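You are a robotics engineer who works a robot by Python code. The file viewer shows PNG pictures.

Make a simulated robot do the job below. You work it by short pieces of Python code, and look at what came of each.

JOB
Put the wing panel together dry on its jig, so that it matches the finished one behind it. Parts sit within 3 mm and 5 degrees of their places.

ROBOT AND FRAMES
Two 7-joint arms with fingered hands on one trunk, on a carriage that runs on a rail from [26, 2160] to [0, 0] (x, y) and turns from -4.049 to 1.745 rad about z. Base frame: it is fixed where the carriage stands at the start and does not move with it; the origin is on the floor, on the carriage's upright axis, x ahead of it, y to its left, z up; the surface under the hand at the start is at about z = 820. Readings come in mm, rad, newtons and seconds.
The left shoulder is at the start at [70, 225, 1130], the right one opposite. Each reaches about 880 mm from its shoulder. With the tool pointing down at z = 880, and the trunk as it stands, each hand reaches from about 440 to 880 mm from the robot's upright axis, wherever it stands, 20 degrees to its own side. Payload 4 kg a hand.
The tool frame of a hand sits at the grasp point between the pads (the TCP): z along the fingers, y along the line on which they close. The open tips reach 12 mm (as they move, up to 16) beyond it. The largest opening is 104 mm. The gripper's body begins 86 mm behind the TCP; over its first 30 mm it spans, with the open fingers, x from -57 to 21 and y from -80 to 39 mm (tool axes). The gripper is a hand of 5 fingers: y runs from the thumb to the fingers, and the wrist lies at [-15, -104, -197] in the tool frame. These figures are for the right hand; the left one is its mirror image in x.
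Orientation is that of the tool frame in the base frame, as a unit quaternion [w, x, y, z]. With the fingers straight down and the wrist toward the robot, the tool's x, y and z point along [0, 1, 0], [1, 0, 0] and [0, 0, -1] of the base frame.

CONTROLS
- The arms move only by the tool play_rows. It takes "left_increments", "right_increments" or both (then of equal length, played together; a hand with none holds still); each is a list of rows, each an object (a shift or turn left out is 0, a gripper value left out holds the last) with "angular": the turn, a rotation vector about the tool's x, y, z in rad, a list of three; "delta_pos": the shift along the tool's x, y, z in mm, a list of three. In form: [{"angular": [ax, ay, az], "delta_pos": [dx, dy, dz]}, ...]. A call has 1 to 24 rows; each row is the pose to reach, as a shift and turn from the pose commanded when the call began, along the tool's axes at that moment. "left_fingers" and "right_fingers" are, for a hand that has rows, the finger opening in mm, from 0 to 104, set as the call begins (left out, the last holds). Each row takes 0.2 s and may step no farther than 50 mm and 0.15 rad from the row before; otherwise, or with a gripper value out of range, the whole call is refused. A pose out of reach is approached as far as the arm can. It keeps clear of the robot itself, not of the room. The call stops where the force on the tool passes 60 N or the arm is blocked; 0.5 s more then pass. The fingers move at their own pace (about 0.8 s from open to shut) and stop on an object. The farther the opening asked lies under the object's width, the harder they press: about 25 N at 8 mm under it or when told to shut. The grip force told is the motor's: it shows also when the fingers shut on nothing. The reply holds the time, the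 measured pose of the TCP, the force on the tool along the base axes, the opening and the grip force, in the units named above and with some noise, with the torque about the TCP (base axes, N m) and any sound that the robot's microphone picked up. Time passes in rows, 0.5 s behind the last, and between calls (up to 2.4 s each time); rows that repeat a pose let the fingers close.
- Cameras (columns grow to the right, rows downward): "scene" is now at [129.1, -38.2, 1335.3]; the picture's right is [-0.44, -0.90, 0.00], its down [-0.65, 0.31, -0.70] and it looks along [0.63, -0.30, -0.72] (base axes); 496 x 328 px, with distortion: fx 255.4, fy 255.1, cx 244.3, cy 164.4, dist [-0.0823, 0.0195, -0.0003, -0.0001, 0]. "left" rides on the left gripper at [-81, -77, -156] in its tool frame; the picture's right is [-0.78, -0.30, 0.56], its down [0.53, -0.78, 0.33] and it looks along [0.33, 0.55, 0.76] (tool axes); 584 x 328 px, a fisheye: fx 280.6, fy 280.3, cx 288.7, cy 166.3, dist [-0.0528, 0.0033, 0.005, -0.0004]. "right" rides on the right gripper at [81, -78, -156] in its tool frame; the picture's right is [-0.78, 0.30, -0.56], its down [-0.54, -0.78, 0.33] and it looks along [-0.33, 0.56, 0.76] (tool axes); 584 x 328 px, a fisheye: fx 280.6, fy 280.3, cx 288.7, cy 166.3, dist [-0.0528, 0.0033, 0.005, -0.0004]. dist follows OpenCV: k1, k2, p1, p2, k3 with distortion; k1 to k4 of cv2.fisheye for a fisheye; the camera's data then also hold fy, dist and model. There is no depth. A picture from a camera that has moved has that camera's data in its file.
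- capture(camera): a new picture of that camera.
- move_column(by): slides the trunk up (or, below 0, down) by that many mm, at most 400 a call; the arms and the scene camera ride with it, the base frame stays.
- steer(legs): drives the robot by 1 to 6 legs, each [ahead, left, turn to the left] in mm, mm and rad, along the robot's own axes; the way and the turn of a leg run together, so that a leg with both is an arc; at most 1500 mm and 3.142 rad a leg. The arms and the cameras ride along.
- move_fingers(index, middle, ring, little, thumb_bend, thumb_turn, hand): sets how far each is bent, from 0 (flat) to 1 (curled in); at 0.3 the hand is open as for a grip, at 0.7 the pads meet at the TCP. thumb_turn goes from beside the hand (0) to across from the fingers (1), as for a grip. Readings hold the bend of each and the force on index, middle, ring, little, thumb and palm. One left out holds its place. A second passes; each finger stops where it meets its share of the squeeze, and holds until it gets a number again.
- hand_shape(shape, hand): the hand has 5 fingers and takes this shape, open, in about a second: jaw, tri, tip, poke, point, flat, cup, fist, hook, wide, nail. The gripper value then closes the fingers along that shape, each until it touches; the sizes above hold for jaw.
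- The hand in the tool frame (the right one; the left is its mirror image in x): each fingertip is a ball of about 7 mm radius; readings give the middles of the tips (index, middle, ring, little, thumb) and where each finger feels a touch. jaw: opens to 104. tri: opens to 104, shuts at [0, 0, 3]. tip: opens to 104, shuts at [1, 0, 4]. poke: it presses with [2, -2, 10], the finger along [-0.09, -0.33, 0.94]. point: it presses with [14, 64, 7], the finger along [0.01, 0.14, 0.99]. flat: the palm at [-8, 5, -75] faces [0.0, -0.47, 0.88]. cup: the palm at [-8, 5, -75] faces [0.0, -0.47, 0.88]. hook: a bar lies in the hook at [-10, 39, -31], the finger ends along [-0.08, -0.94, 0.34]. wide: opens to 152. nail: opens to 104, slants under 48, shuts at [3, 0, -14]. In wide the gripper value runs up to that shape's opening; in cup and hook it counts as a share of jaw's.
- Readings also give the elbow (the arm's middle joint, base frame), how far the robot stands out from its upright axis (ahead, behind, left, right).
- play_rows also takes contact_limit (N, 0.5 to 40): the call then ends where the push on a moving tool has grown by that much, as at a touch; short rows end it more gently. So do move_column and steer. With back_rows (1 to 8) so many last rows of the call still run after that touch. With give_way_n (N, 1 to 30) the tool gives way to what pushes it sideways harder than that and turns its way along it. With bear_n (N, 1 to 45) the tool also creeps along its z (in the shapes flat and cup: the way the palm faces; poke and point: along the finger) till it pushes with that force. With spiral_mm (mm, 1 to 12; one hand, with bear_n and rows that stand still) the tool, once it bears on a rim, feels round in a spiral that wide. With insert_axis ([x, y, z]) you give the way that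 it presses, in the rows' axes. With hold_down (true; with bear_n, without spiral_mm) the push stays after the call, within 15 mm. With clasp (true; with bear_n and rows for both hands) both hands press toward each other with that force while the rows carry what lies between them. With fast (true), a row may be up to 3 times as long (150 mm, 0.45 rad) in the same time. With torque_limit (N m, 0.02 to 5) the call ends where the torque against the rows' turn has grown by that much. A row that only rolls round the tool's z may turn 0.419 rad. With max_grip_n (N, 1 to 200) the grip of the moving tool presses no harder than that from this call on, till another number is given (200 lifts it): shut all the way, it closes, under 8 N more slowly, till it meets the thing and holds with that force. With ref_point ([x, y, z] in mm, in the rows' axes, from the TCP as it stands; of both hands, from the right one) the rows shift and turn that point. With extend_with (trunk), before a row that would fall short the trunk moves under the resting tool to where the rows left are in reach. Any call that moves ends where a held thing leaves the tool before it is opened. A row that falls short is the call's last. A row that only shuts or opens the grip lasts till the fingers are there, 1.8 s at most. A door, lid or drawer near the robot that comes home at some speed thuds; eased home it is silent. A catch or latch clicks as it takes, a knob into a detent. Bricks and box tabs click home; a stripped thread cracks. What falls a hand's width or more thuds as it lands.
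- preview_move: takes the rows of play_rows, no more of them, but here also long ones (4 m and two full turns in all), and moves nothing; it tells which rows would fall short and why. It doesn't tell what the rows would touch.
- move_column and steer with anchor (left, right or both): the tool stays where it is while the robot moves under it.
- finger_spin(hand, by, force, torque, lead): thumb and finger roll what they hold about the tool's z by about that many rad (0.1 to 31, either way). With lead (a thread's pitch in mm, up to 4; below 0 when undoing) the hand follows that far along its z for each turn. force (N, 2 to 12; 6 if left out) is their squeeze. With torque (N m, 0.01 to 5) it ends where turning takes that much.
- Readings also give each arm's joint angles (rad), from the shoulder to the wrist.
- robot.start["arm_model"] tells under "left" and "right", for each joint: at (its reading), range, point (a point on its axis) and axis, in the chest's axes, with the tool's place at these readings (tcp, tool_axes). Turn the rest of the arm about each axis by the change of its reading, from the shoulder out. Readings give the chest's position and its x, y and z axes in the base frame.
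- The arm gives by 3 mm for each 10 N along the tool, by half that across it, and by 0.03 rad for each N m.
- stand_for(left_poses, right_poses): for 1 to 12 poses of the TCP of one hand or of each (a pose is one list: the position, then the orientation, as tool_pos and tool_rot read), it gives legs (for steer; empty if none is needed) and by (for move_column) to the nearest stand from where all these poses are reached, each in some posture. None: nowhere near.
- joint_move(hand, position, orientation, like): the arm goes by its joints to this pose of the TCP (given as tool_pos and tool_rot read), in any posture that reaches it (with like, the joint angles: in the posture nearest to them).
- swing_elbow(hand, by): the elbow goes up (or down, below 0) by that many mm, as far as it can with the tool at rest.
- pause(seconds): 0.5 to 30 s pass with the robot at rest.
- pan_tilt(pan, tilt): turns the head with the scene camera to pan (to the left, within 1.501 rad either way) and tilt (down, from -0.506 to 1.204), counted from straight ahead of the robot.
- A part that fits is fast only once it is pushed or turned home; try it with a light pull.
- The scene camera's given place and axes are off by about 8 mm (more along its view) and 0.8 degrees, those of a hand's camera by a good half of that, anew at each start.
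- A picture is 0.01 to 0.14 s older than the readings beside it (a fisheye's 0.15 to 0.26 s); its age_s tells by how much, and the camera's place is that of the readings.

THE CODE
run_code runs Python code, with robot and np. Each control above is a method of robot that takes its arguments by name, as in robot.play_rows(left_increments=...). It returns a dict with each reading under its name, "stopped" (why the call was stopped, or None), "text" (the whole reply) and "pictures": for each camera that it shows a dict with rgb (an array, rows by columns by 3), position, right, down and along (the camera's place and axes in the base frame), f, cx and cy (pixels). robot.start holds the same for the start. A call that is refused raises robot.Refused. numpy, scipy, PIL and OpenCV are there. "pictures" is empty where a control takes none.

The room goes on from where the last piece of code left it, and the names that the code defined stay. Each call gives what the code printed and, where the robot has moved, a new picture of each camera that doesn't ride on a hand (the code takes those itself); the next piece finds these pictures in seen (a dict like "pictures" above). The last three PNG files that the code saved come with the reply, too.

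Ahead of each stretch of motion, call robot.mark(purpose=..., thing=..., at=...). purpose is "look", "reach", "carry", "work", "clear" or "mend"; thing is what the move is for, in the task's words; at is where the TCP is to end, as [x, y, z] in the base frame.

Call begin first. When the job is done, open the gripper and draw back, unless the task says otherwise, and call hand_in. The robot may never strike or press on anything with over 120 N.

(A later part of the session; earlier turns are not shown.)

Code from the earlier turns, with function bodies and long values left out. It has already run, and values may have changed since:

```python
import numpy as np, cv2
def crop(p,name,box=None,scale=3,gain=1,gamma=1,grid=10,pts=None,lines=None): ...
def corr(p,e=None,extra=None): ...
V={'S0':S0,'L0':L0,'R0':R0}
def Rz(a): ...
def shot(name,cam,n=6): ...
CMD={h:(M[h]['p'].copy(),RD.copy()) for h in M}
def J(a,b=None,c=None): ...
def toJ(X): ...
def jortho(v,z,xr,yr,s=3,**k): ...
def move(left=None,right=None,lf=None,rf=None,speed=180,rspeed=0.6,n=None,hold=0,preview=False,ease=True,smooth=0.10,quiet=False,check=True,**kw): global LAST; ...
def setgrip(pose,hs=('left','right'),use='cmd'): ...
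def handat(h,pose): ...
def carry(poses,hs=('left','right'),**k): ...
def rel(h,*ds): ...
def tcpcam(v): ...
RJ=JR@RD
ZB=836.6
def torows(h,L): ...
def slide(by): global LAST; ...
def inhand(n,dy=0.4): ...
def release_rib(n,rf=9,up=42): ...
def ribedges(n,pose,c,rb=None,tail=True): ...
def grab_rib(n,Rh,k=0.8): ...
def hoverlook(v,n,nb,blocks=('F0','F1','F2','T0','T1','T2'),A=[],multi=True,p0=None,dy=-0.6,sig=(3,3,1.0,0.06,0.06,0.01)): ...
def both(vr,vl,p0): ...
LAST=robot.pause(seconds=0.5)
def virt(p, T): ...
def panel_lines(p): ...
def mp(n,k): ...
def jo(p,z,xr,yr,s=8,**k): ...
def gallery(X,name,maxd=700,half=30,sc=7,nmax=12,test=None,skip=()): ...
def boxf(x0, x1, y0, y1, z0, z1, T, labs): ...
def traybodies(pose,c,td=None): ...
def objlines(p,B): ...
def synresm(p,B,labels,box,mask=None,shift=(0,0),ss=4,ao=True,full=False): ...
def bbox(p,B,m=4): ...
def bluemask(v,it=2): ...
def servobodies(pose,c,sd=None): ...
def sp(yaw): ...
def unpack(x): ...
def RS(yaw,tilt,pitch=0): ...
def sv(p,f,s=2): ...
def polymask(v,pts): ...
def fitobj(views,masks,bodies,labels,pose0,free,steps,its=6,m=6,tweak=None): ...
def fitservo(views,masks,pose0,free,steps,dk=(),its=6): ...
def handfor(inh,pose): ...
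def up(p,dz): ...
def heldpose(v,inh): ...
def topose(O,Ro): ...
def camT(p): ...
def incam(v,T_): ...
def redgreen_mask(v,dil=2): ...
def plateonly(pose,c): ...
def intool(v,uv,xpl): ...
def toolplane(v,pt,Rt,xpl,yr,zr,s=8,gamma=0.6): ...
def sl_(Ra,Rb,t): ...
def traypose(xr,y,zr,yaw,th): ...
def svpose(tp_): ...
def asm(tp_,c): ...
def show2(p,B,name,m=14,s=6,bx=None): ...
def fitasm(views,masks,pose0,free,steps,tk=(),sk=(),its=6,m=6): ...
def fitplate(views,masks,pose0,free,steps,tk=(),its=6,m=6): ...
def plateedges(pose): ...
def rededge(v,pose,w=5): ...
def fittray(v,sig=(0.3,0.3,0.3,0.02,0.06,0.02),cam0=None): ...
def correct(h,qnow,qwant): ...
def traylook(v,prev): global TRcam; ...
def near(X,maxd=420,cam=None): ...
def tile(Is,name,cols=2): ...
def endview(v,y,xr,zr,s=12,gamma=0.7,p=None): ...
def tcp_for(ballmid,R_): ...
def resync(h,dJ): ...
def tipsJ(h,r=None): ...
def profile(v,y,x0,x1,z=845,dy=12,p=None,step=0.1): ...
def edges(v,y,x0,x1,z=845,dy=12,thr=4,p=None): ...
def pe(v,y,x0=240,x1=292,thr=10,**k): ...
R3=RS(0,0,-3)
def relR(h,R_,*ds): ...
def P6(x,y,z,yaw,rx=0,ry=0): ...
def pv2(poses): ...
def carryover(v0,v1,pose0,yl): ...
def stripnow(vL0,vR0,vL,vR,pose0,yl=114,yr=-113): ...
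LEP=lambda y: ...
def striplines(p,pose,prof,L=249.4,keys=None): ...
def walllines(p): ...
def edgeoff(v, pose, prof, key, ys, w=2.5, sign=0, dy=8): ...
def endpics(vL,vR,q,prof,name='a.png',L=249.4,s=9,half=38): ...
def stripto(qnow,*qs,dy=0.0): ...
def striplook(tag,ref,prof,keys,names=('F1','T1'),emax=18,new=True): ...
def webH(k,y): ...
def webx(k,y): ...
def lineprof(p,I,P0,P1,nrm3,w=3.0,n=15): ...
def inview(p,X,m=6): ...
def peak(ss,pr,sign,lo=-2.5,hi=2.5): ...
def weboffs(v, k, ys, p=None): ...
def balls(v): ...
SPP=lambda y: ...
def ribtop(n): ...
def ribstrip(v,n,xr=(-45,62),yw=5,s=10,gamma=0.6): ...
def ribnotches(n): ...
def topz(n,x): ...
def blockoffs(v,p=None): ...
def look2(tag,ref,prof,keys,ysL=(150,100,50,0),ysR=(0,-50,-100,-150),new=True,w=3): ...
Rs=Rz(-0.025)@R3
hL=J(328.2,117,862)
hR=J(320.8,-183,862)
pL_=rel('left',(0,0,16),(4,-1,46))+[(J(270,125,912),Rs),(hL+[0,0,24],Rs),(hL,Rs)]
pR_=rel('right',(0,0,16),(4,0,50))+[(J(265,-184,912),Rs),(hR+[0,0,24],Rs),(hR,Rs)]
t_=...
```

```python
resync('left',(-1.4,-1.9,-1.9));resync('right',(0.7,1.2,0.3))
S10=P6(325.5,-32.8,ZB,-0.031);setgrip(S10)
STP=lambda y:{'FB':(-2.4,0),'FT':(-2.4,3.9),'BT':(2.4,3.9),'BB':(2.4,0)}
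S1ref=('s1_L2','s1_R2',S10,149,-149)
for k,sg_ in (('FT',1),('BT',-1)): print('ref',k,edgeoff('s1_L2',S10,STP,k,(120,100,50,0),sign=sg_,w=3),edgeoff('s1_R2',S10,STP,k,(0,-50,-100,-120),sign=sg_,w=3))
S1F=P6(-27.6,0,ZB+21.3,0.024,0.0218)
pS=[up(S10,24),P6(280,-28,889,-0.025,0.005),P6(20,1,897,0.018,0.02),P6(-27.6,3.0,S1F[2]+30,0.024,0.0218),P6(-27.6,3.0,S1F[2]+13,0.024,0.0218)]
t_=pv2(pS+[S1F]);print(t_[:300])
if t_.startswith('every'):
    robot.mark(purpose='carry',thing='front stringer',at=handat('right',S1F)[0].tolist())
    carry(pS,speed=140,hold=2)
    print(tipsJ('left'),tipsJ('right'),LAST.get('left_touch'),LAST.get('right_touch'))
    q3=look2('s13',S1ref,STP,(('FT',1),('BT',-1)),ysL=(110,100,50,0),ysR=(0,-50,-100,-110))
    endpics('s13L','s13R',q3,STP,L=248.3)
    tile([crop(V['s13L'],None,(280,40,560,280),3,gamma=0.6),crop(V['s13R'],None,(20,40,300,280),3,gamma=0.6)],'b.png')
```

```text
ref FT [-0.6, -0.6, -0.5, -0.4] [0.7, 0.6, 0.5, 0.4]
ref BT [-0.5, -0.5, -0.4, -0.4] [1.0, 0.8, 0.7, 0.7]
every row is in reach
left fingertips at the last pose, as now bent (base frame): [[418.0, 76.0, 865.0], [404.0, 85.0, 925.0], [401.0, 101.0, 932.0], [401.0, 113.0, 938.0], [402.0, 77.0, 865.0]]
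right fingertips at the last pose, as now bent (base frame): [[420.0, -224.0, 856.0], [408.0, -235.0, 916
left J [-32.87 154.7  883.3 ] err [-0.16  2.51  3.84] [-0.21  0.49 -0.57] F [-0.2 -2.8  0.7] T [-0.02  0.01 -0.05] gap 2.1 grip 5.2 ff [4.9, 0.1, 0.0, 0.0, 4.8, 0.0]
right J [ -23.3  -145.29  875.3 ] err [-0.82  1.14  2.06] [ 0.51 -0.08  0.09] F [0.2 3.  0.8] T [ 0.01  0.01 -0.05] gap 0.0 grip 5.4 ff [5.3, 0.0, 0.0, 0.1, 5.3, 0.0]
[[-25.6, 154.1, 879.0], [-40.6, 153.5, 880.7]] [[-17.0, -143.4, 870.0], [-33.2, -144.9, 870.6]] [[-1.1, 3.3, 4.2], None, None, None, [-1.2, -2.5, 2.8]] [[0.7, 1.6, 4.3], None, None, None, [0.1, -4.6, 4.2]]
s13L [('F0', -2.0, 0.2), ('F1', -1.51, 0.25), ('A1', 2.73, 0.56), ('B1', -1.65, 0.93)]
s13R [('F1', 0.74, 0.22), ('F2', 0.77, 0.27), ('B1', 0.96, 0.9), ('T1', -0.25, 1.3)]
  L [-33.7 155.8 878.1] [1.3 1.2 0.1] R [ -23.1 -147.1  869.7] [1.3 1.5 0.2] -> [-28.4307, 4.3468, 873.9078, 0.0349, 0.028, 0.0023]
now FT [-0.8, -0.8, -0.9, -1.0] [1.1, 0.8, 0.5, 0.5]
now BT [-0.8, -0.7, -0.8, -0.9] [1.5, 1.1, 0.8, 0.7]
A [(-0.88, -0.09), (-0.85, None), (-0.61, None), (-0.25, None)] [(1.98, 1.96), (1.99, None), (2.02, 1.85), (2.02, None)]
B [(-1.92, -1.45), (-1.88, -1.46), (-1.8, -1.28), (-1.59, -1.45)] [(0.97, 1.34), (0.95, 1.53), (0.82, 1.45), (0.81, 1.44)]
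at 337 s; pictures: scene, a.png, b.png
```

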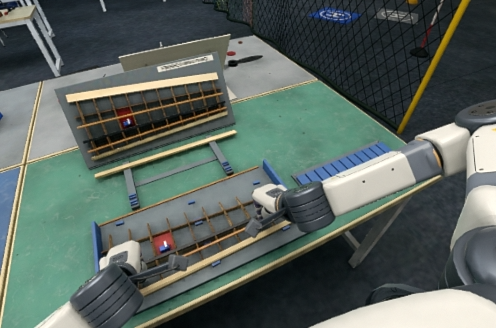

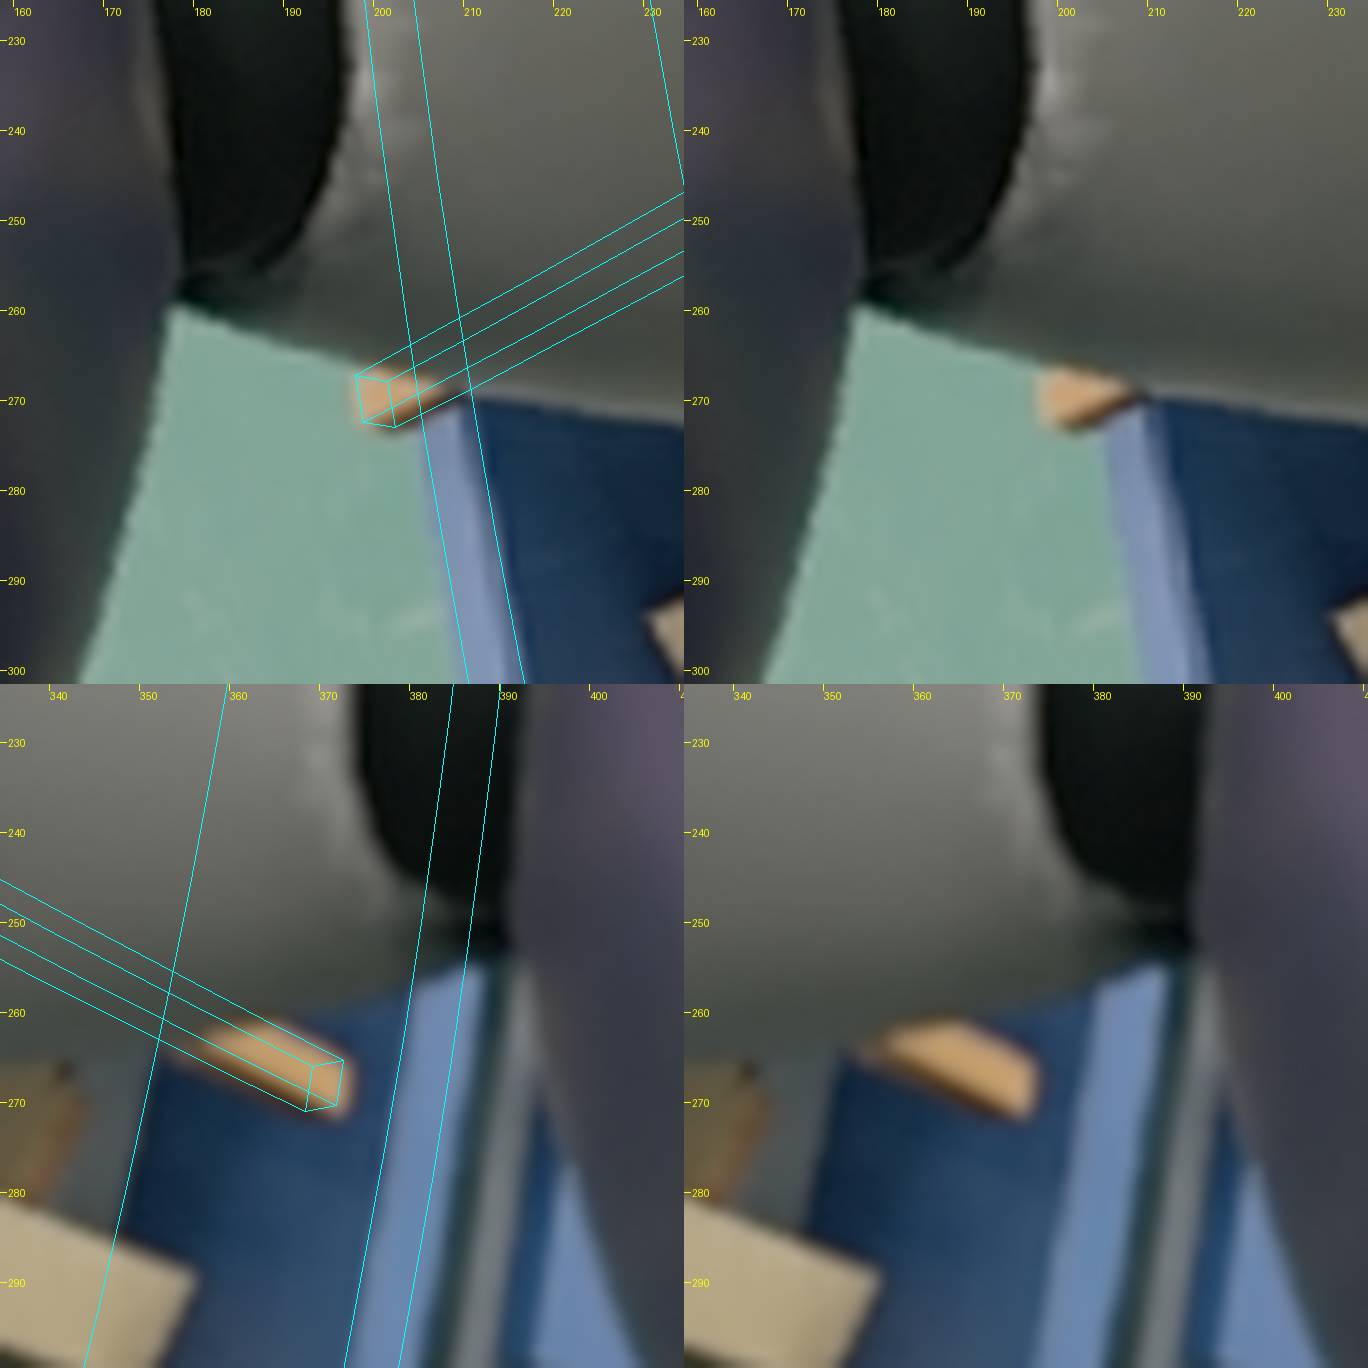

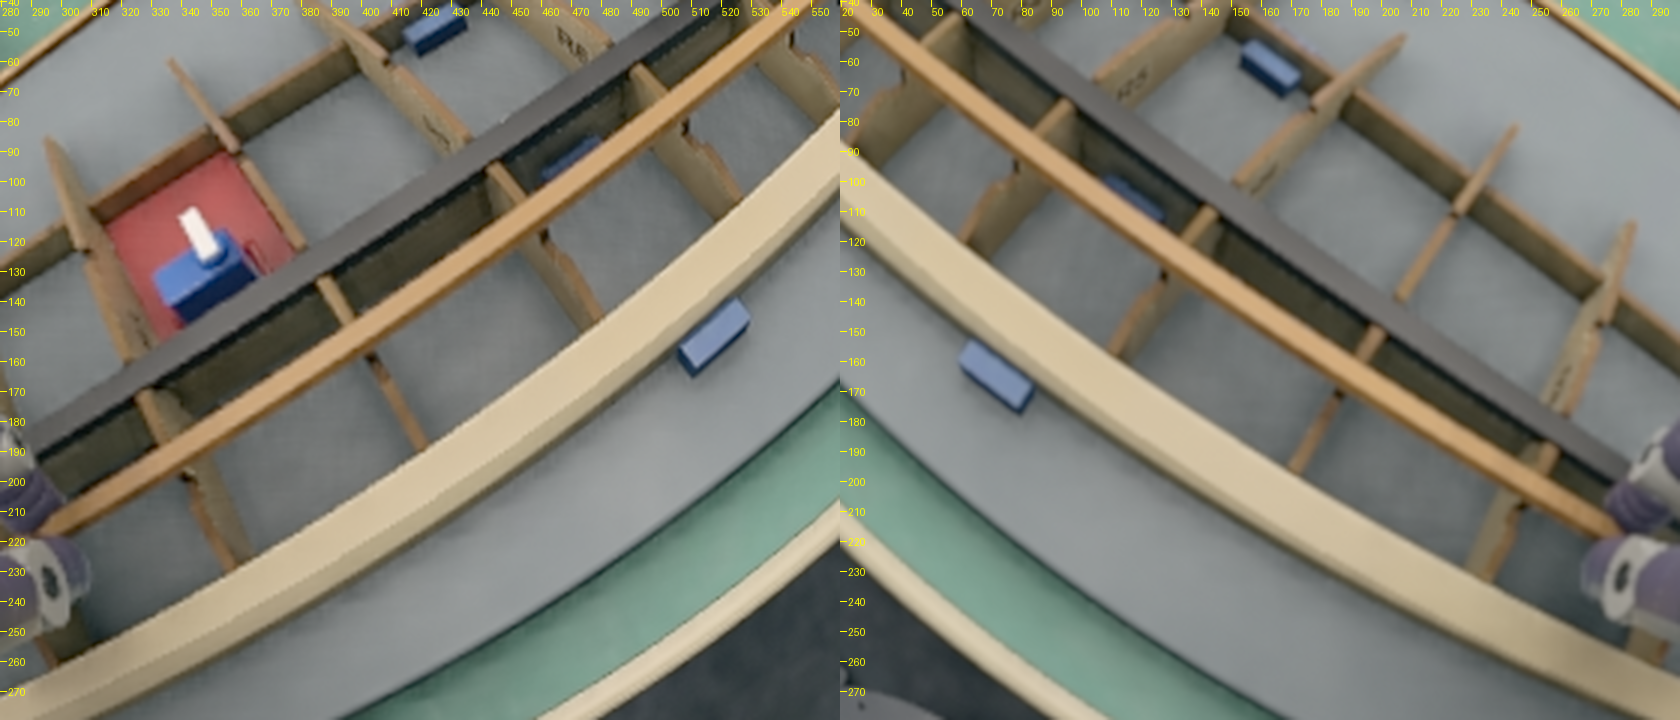

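```python
q3c=P6(-27.9,4.35,873.9,0.0295,0.027)
qA=P6(-27.7,2.0,870.3,0.024,0.0218)
move(**stripto(q3c,qA,dy=0.8),speed=15)
qB=qA.copy();qB[1]=-3.5
move(**stripto(qA,qB),speed=4,ease=False,contact_limit=1.6,hold=1)
print(tipsJ('left'),tipsJ('right'))
q4=look2('s14',S1ref,STP,(('FT',1),('BT',-1)),ysL=(110,100,50,0),ysR=(0,-50,-100,-110))
endpics('s14L','s14R',q4,STP,L=248.8)
```

```text
left J [-30.74 152.63 876.6 ] err [0.96 3.54 1.51] [ 0.25  0.49 -0.25] F [-0.2 -1.4  0.5] T [ 0.   -0.04 -0.01] gap 2.1 grip 4.6 ff [4.9, 0.0, 0.0, 0.1, 4.8, 0.1]
right J [ -22.96 -148.59  871.  ] err [ 0.15 -0.58  0.57] [ 0.41  0.17 -0.08] F [-0.1  1.5  1.1] T [ 0.01 -0.03 -0.02] gap 0.0 grip 5.3 ff [5.2, 0.0, 0.0, 0.1, 5.2, 0.0]
STOPPED: stopped in row 7 (right hand): the force on the tool changed by as much as was asked; the commanded pose now lies on the row's line, as far along as the tool got
left J [-31.38 148.52 877.6 ] err [0.32 2.57 2.51] [ 0.01  0.57 -0.25] F [0.2 0.1 1.1] T [-0.02  0.   -0.01] gap 1.3 grip 5.1 ff [4.9, 0.0, 0.0, 0.0, 4.8, 0.0]
right J [ -24.41 -151.91  871.  ] err [-1.3   0.    0.57] [ 0.25  0.17 -0.09] F [-1.   1.5  0.2] T [ 0.03 -0.02 -0.01] gap 0.0 grip 4.8 ff [5.2, 0.1, 0.1, 0.0, 5.1, 0.0]
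[[-23.9, 147.8, 874.4], [-39.0, 149.4, 874.3]] [[-18.1, -150.2, 865.6], [-34.3, -151.4, 866.3]]
s14L [('F0', -1.36, 0.19), ('F1', -1.14, 0.23), ('A1', 0.87, 0.56), ('B1', -0.82, 0.93), ('T0', -1.71, 1.45), ('T1', -2.31, 1.35)]
s14R [('F1', -0.44, 0.24), ('F2', -0.55, 0.28), ('B1', -0.65, 0.93), ('T1', -1.98, 1.35)]
  L [-30.2 149.4 873.5] [1.3 1.4 0.1] R [ -25.5 -150.2  864.6] [0.8 1.  0.4] -> [-27.8706, -0.3902, 869.0642, 0.0155, 0.0299, 0.0041]
now FT [-0.6, -0.6, -0.5, -0.3] [0.3, 0.2, 0.2, 0.1]
now BT [-0.5, -0.5, -0.4, -0.3] [0.7, 0.5, 0.5, 0.4]
A [(-0.11, 1.46), (-0.08, None), (0.1, 1.21), (0.31, None)] [(0.73, None), (0.7, 1.1), (0.67, 1.99), (0.73, None)]
B [(-0.96, -0.55), (-0.97, -0.53), (-0.79, -0.42), (-0.85, -0.74)] [(-0.6, -0.18), (-0.66, 0.02), (-0.84, -0.18), (-0.8, -0.18)]
at 339 s; pictures: scene, a.png
```

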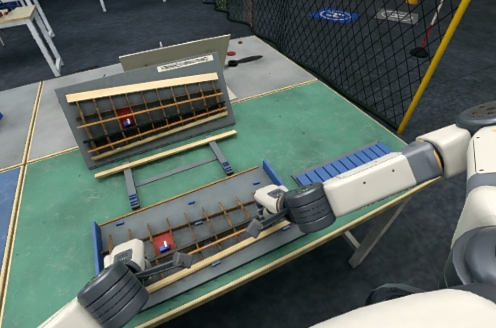

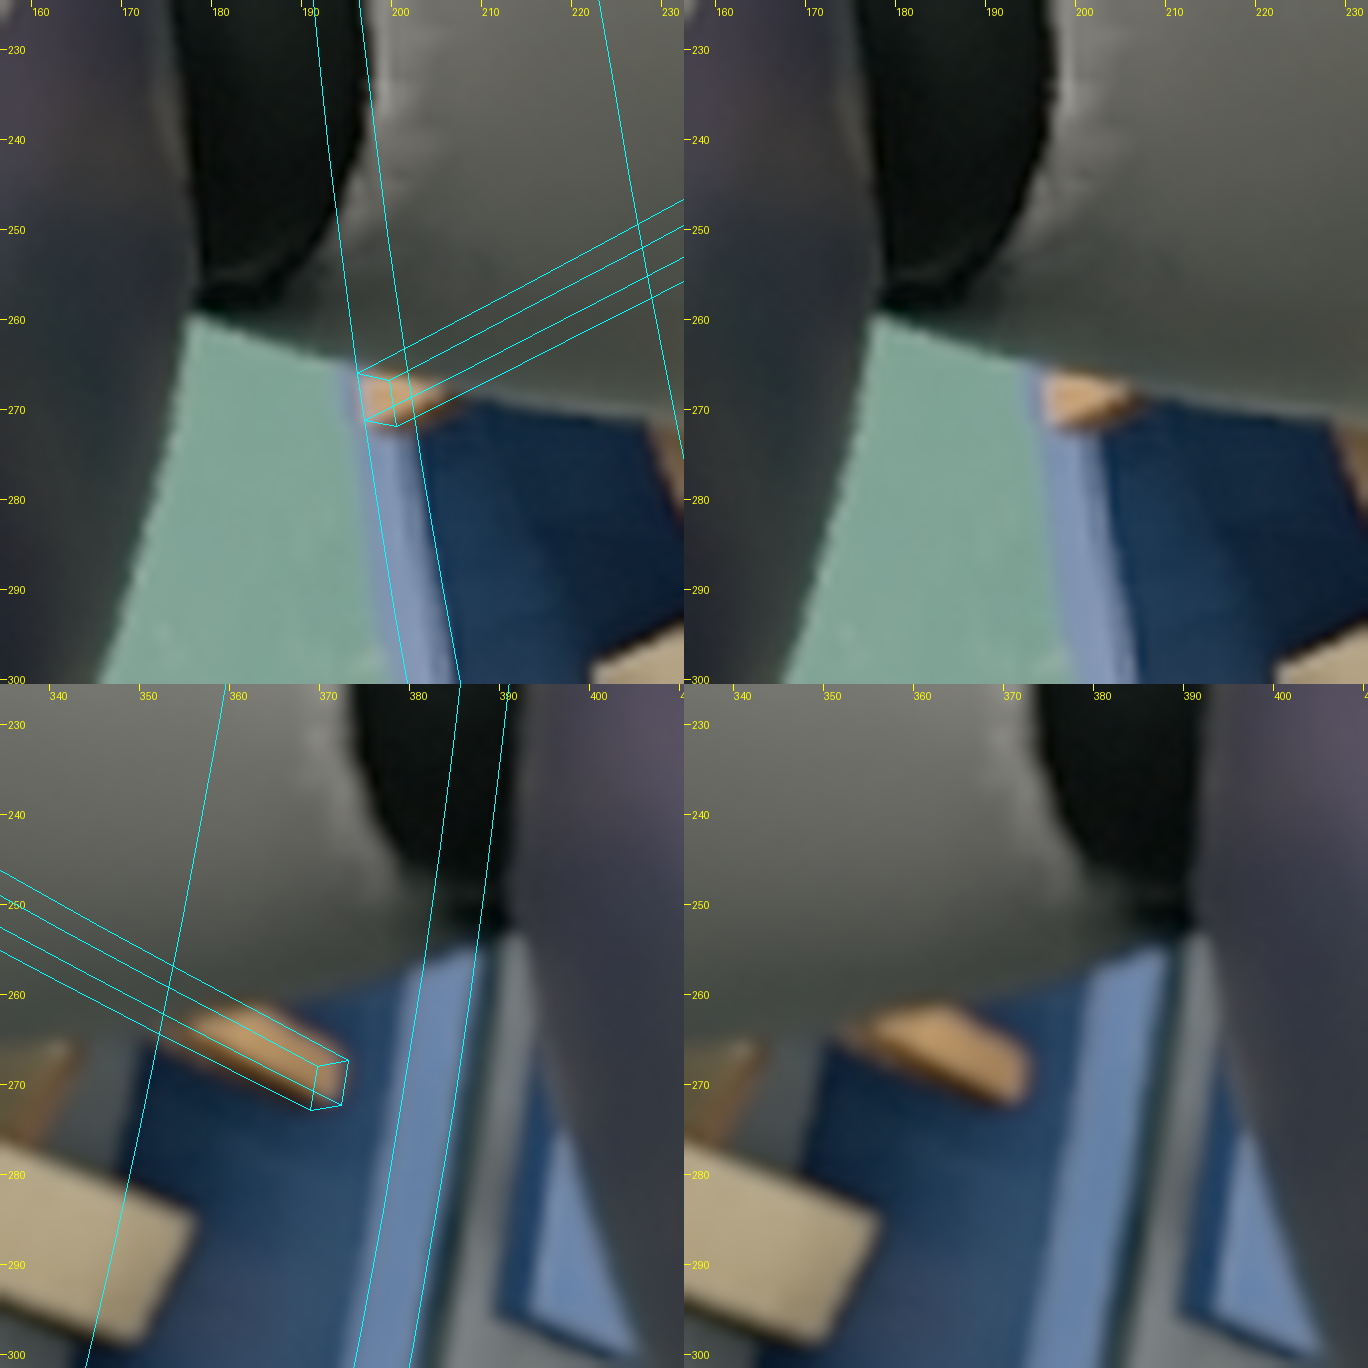

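```python
q4c=P6(-27.05,-0.4,869.3,0.0165,0.028)
zf=S1F[2]
qs_=[P6(-27.5,0.3,zf+8,0.024,0.0218),P6(-27.5,0.5,zf-2,0.024,0.0218)]
move(**stripto(q4c,*qs_),speed=7,contact_limit=2.2,hold=1)
print(tipsJ('left'),tipsJ('right'))
q5=look2('s15',S1ref,STP,(('FT',1),('BT',-1)),ysL=(110,100,50,0),ysR=(0,-50,-100,-110))
tile([crop(V['s15L'],None,(280,90,480,250),5,gamma=0.55),crop(V['s15R'],None,(100,90,300,250),5,gamma=0.55)],'b.png')
endpics('s15L','s15R',q5,STP,L=248.8)
```

```text
left J [-32.79 149.2  862.4 ] err [0.46 2.36 1.62] [-0.13  0.73 -0.7 ] F [ 0.  -0.8  0.7] T [0.   0.01 0.05] gap 1.0 grip 4.7 ff [5.0, 0.1, 0.1, 0.0, 5.0, 0.0]
right J [ -21.11 -152.26  857.7 ] err [ 1.32 -1.3  -0.27] [ 0.35 -0.24 -0.04] F [-1.2  0.7  1.6] T [0.02 0.01 0.01] gap 0.0 grip 4.6 ff [5.0, 0.0, 0.0, 0.0, 5.9, 0.0]
[[-25.3, 148.5, 859.2], [-41.2, 149.0, 858.8]] [[-14.7, -150.5, 852.4], [-31.0, -151.9, 852.9]]
s15L [('F0', -0.79, 0.21), ('F1', -0.39, 0.26), ('A1', -0.31, 0.61), ('B1', -0.65, 1.02), ('T0', -2.75, 1.58)]
s15R [('F1', -0.11, 0.26), ('F2', -0.01, 0.3), ('A1', -0.08, 0.6), ('B1', -0.57, 1.0), ('T1', -2.56, 1.45)]
  L [-31.4 149.6 858.2] [1.3 0.8 0.4] R [ -23.6 -151.3  852.1] [1.3 0.8 0. ] -> [-27.4972, -0.8443, 855.1731, 0.0256, 0.0204, 0.0033]
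now FT [-0.6, -0.5, -0.3, -0.1] [0.2, 0.2, 0.2, 0.2]
now BT [-0.5, -0.4, -0.2, 0.0] [0.5, 0.6, 0.7, 0.6]
A [(0.69, 1.85), (0.73, 0.87), (1.01, None), (1.32, 1.76)] [(1.44, None), (1.5, None), (1.57, 1.7), (1.62, None)]
B [(-1.02, -0.56), (-0.96, -0.57), (-0.91, -0.38), (-0.66, -0.3)] [(-0.57, -0.11), (-0.59, 0.03), (-0.64, -0.06), (-0.65, -0.04)]
at 342 s; pictures: scene, b.png, a.png
```

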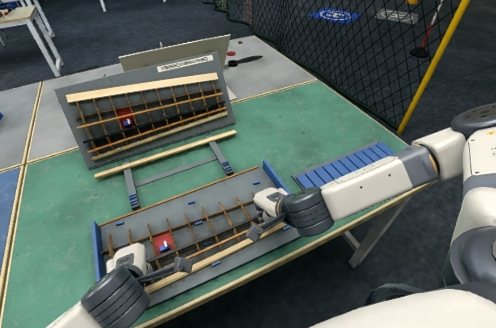

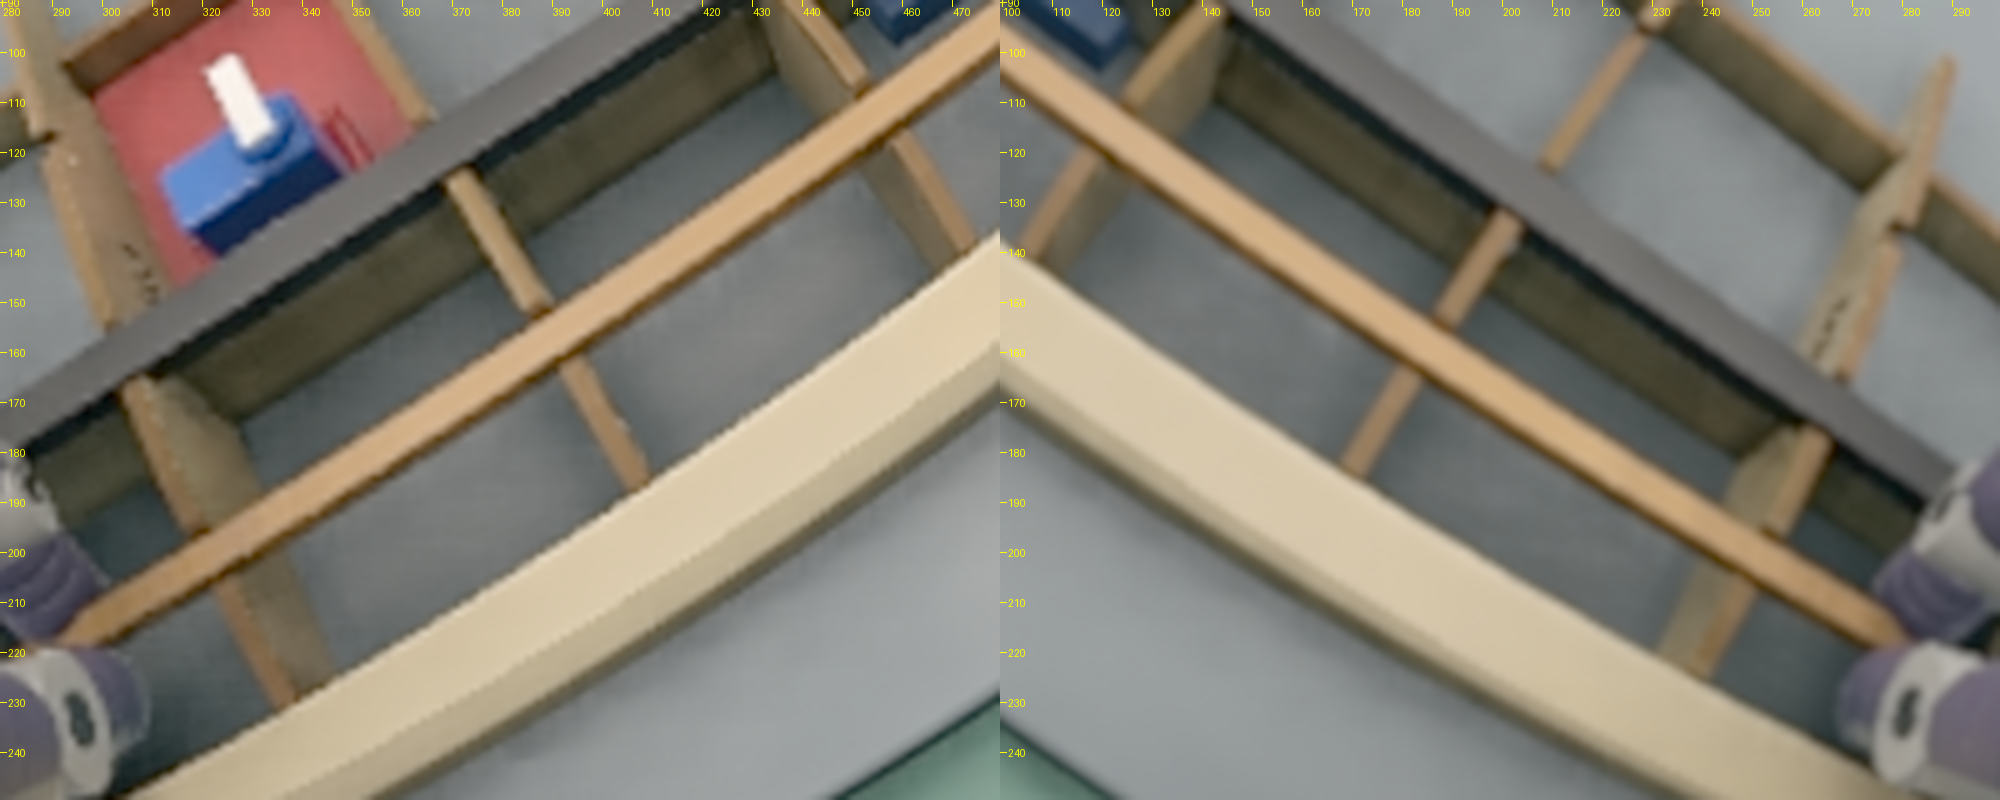

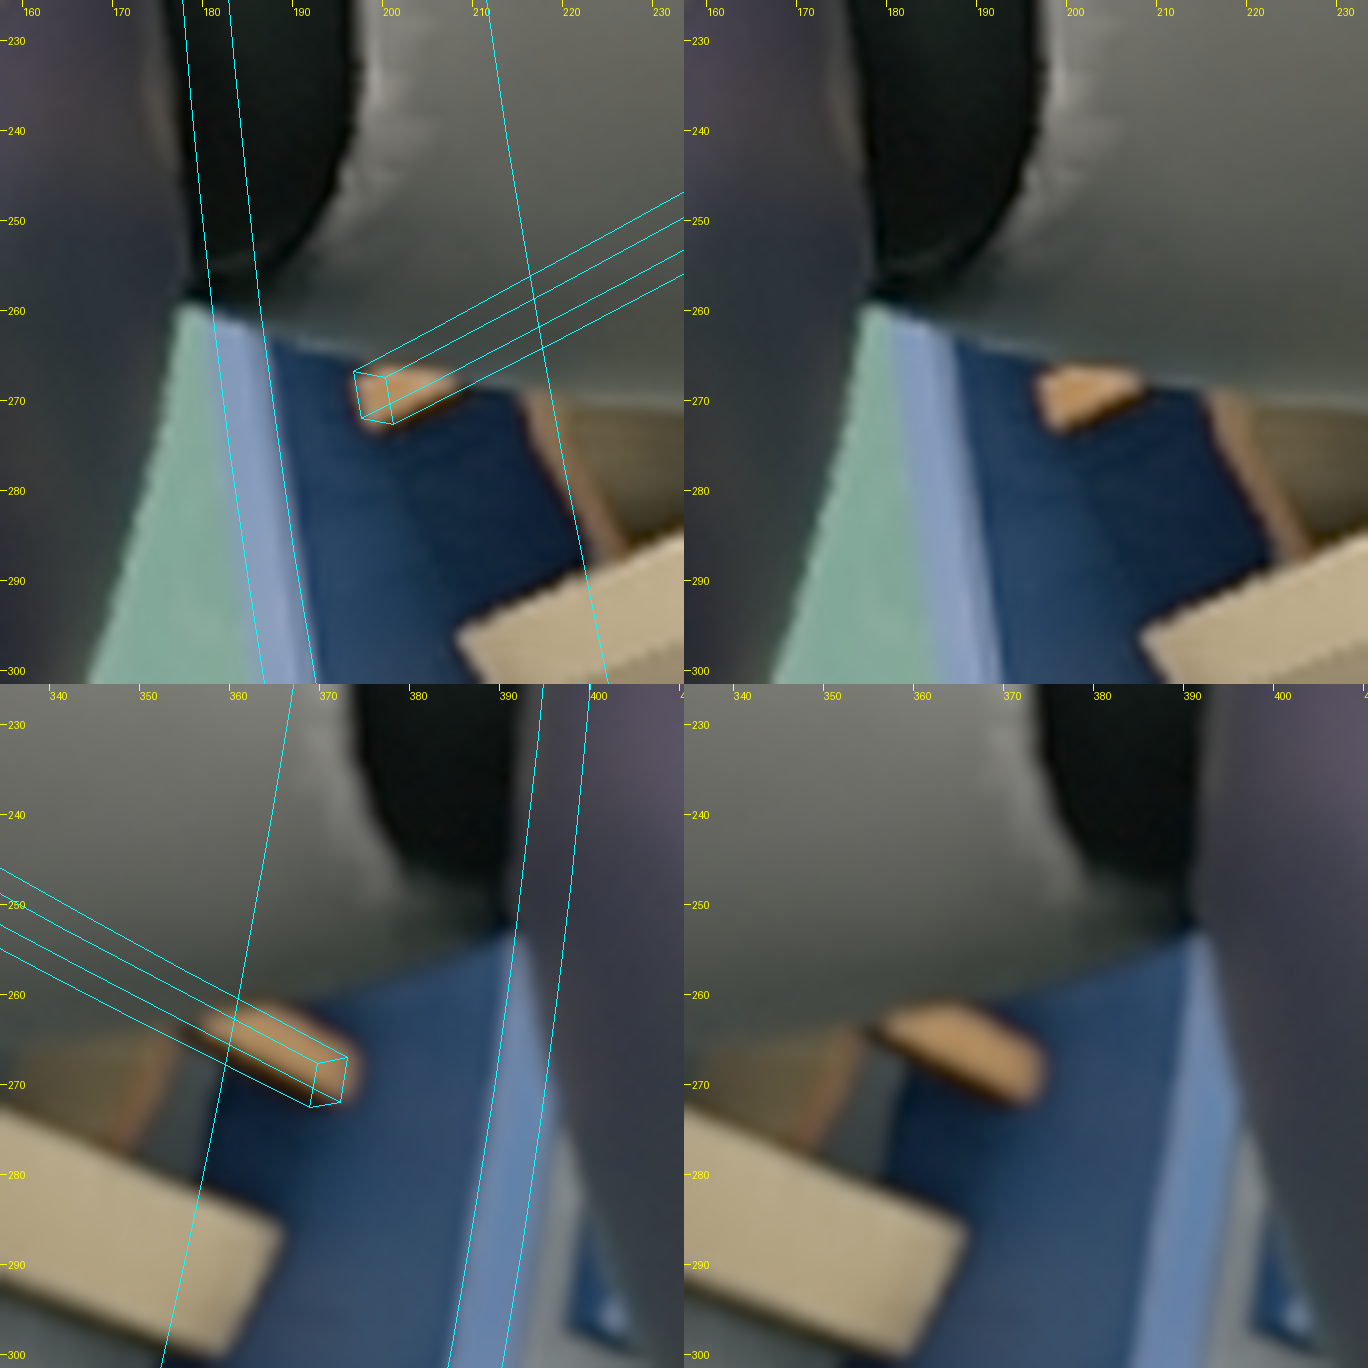

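```python
robot.mark(purpose='clear',thing='front stringer',at=(CMD['right'][0]+[0,0,70]).tolist())
move(left=rel('left',(0,0,0.6)),right=rel('right',(0,0,0.6)),lf=11,rf=11,n=2)
print(tipsJ('left'),tipsJ('right'))
resync('left',(0.3,2.2,1.8));resync('right',(0.3,-0.3,0.3))
robot.mark(purpose='reach',thing='rear stringer',at=J(173.5,-137,840).tolist())
move(left=rel('left',(0,0,16),(3,0,45))+[(J(60,150,935),RJ)],right=rel('right',(0,0,16),(3,0,50))+[(J(60,-137,935),RJ)],speed=150)
shot('s16L','left',6);shot('s16R','right',6)
try:
    LAST=robot.hand_shape(shape='nail',hand='both')
except robot.Refused as e_:
    print('refused',e_)
for h in ('left','right'): print(LAST[h+'_shape'],LAST[h+'_finger_gap'],LAST[h+'_fingertips'])
```

```text
left J [-32.79 149.2  862.4 ] err [0.46 2.36 1.02] [ 0.12  0.65 -0.69] F [ 0.7  0.5 -0.1] T [0.   0.01 0.01] gap 12.0 grip 0.1 ff [0.0, 0.0, 0.1, 0.0, 0.1, 0.0]
right J [ -22.52 -150.88  859.  ] err [-0.1   0.08  0.43] [ 0.35 -0.24 -0.04] F [-1.3  1.2  0.9] T [-0.02  0.03  0.01] gap 13.7 grip 0.1 ff [2.4, 0.1, 0.1, 0.1, 0.8, 0.0]
[[-19.2, 148.1, 858.7], [-47.3, 149.0, 858.7]] [[-9.7, -149.0, 856.7], [-34.6, -150.9, 855.0]]
left J [ 59.54 147.29 934.6 ] err [-0.46 -2.71 -0.4 ] [-0.08  0.41 -0.66] F [ 0.   0.7 -0.5] T [-0.03  0.    0.  ] gap 12.0 grip 0.1 ff [0.0, 0.0, 0.0, 0.1, 0.0, 0.1]
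right J [  60.69 -136.63  935.7 ] err [0.69 0.37 0.7 ] [ 0.4  -0.08  0.15] F [ 0.9 -0.3 -0.4] T [0.03 0.01 0.  ] gap 11.8 grip 0.1 ff [0.0, 0.0, 0.0, 0.0, 0.1, 0.0]
refused no such shape or hand
tip 12.0 [[-1.4, 13.4, 4.2], [8.5, -3.0, -47.1], [25.0, -7.2, -56.1], [36.2, -8.4, -62.3], [0.0, -14.6, 3.1]]
tip 11.8 [[0.9, 12.5, 4.3], [-7.8, -3.9, -48.5], [-25.3, -6.7, -56.2], [-36.1, -7.7, -61.2], [0.3, -12.3, 3.3]]
at 346 s; pictures: scene
```

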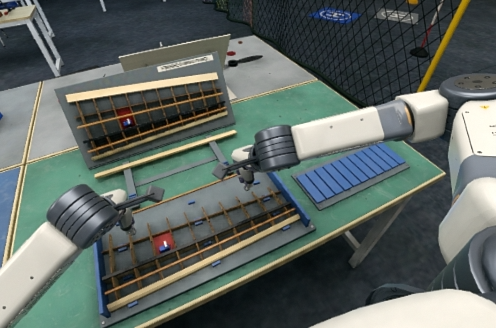

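```python
shot('s16S','scene',12)
crop(V['s16S'],'c.png',(85,150,325,320),6,gamma=0.8)
sv(V['s16L'],'a.png');sv(V['s16R'],'b.png')
for v,ys in (('s16L',(200,150,100,50)),('s16R',(-50,-100,-150,-200))):
    print(v,[(k,a,float(s)) for k,a,s,y,g in blockoffs(v)])
```

```text
s16L [('A1', -0.56, 0.01), ('B1', -0.65, 0.29), ('T1', -0.56, 0.6)]
s16R [('F1', -1.33, -0.2), ('A1', -0.92, 0.03), ('B1', -0.88, 0.3), ('B2', -1.36, 0.26), ('T1', -0.83, 0.61), ('T2', -1.49, 0.53)]
at 346 s; pictures: c.png, a.png, b.png
```

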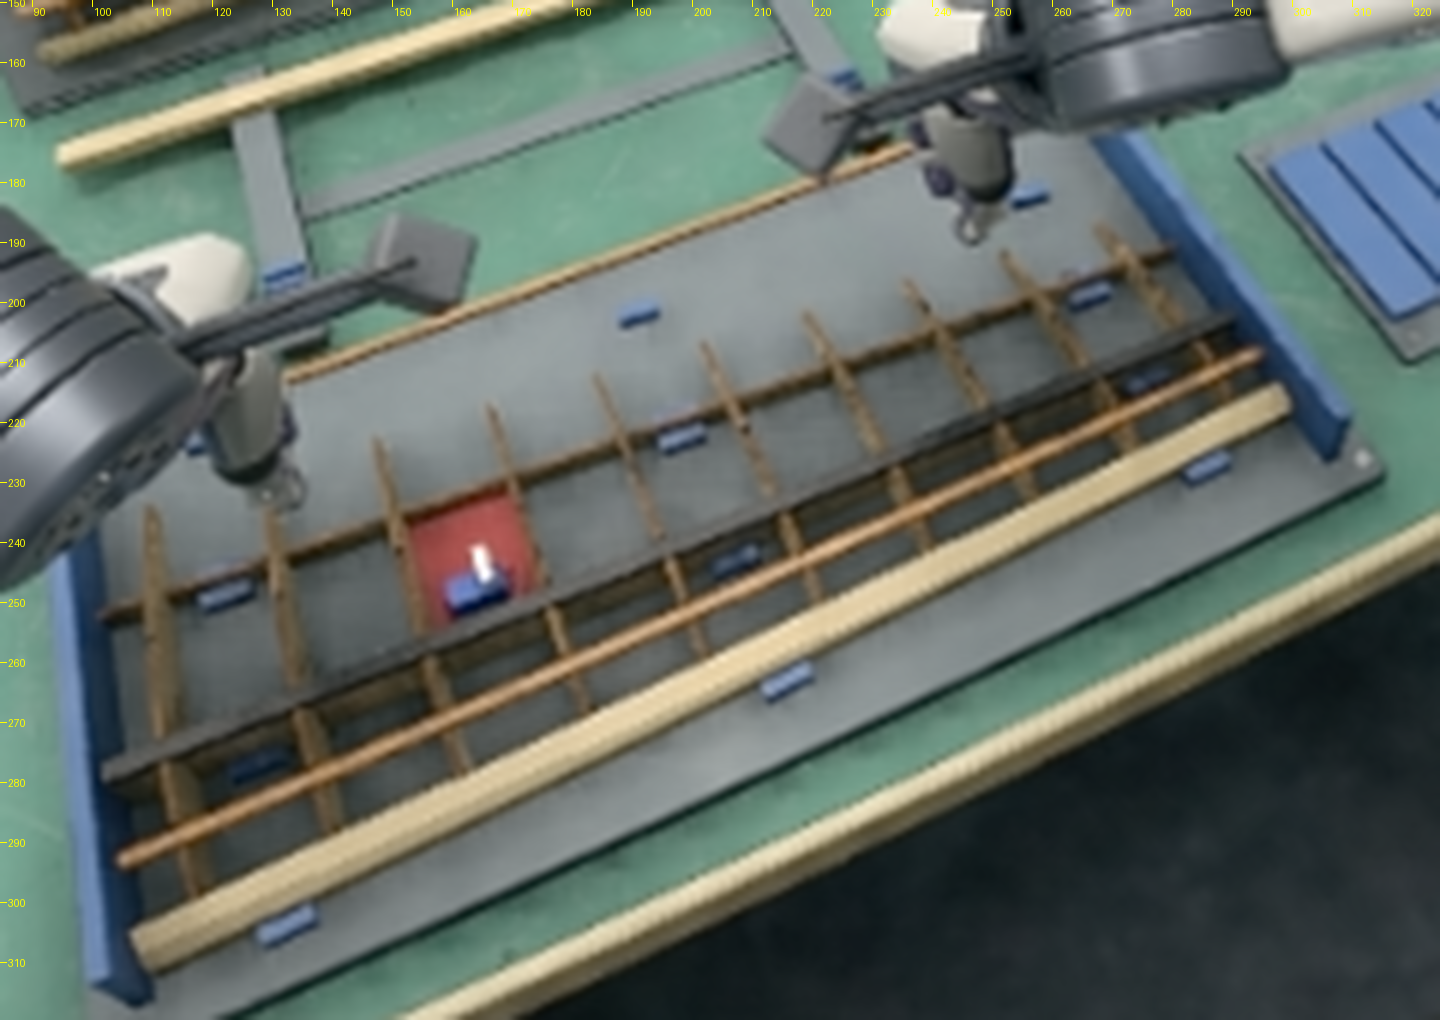

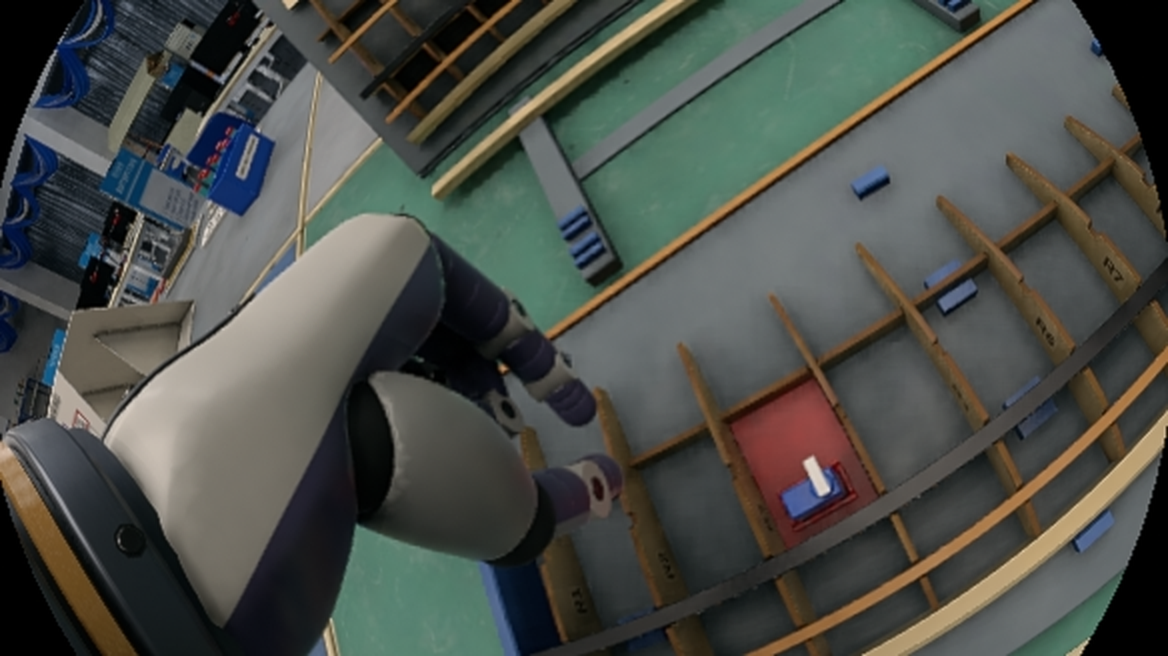

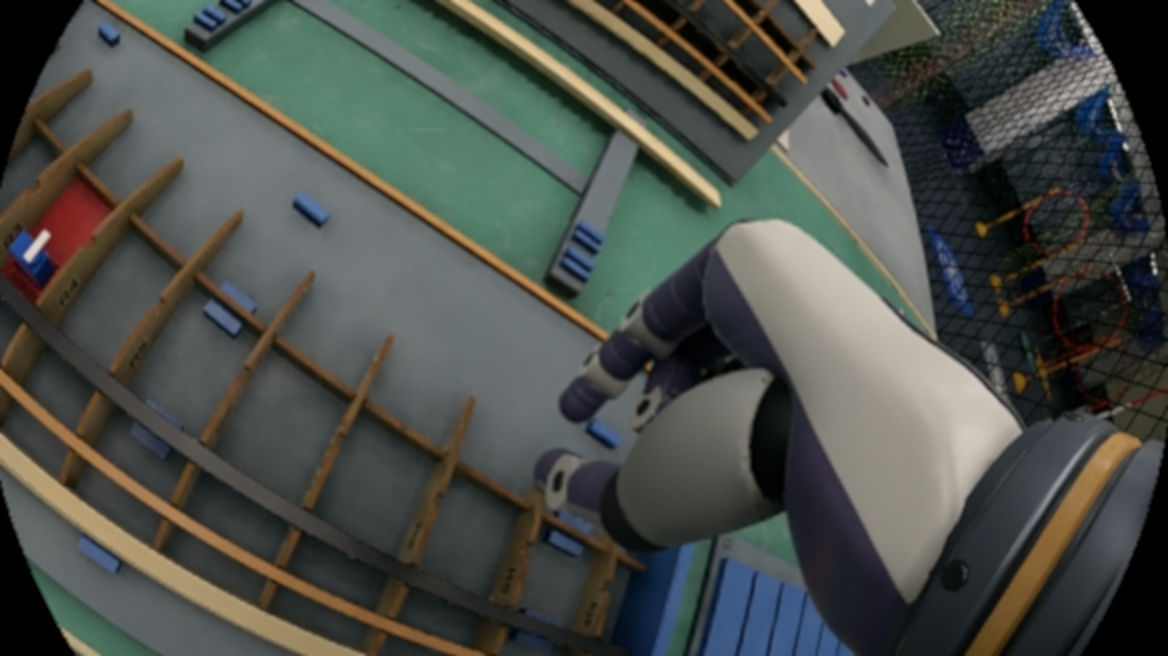

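```python
p=corr(V['s16R'])
tile([crop(V['s16R'],None,(170,240,330,328),9,gamma=0.5),crop(V['s16L'],None,(250,240,410,328),9,gamma=0.5)],'a.png',1)
tile([crop(V['s1_S0'],None,(225,175,315,240),8,gamma=0.6),crop(V['s16S'],None,(225,175,315,240),8,gamma=0.6)],'b.png')
for h in ('left','right'):
    LAST=robot.hand_shape(shape='nail',hand=h)
for h in ('left','right'): print(LAST[h+'_shape'],LAST[h+'_finger_gap'],LAST[h+'_fingertips'],LAST[h+'_bend'])
print(LAST['text'][:200])
```

```text
nail 98.4 [[1.0, 57.8, 1.7], [8.5, -3.0, -47.1], [25.0, -7.2, -56.1], [36.2, -8.4, -62.3], [-0.6, -59.7, 1.3]] [0.31, 0.93, 0.95, 0.96, 0.33, 0.97]
nail 92.7 [[0.1, 58.5, 1.8], [-7.8, -3.9, -48.5], [-25.3, -6.7, -56.2], [-36.1, -7.7, -61.2], [-0.1, -58.6, 2.7]] [0.31, 0.93, 0.95, 0.96, 0.33, 0.98]
clock: 347.6
left_tool_pos: [501.9, 73.3, 934.8]
left_tool_rot: [-0.001, 0.716, 0.698, -0.003]
left_ft_force: [-1.0, 0.4, 0.0]
left_torque: [-0.01, -0.02, -0.01]
left_finger_gap: 98.4
left_grip_force:
at 348 s; pictures: scene, a.png, b.png
```

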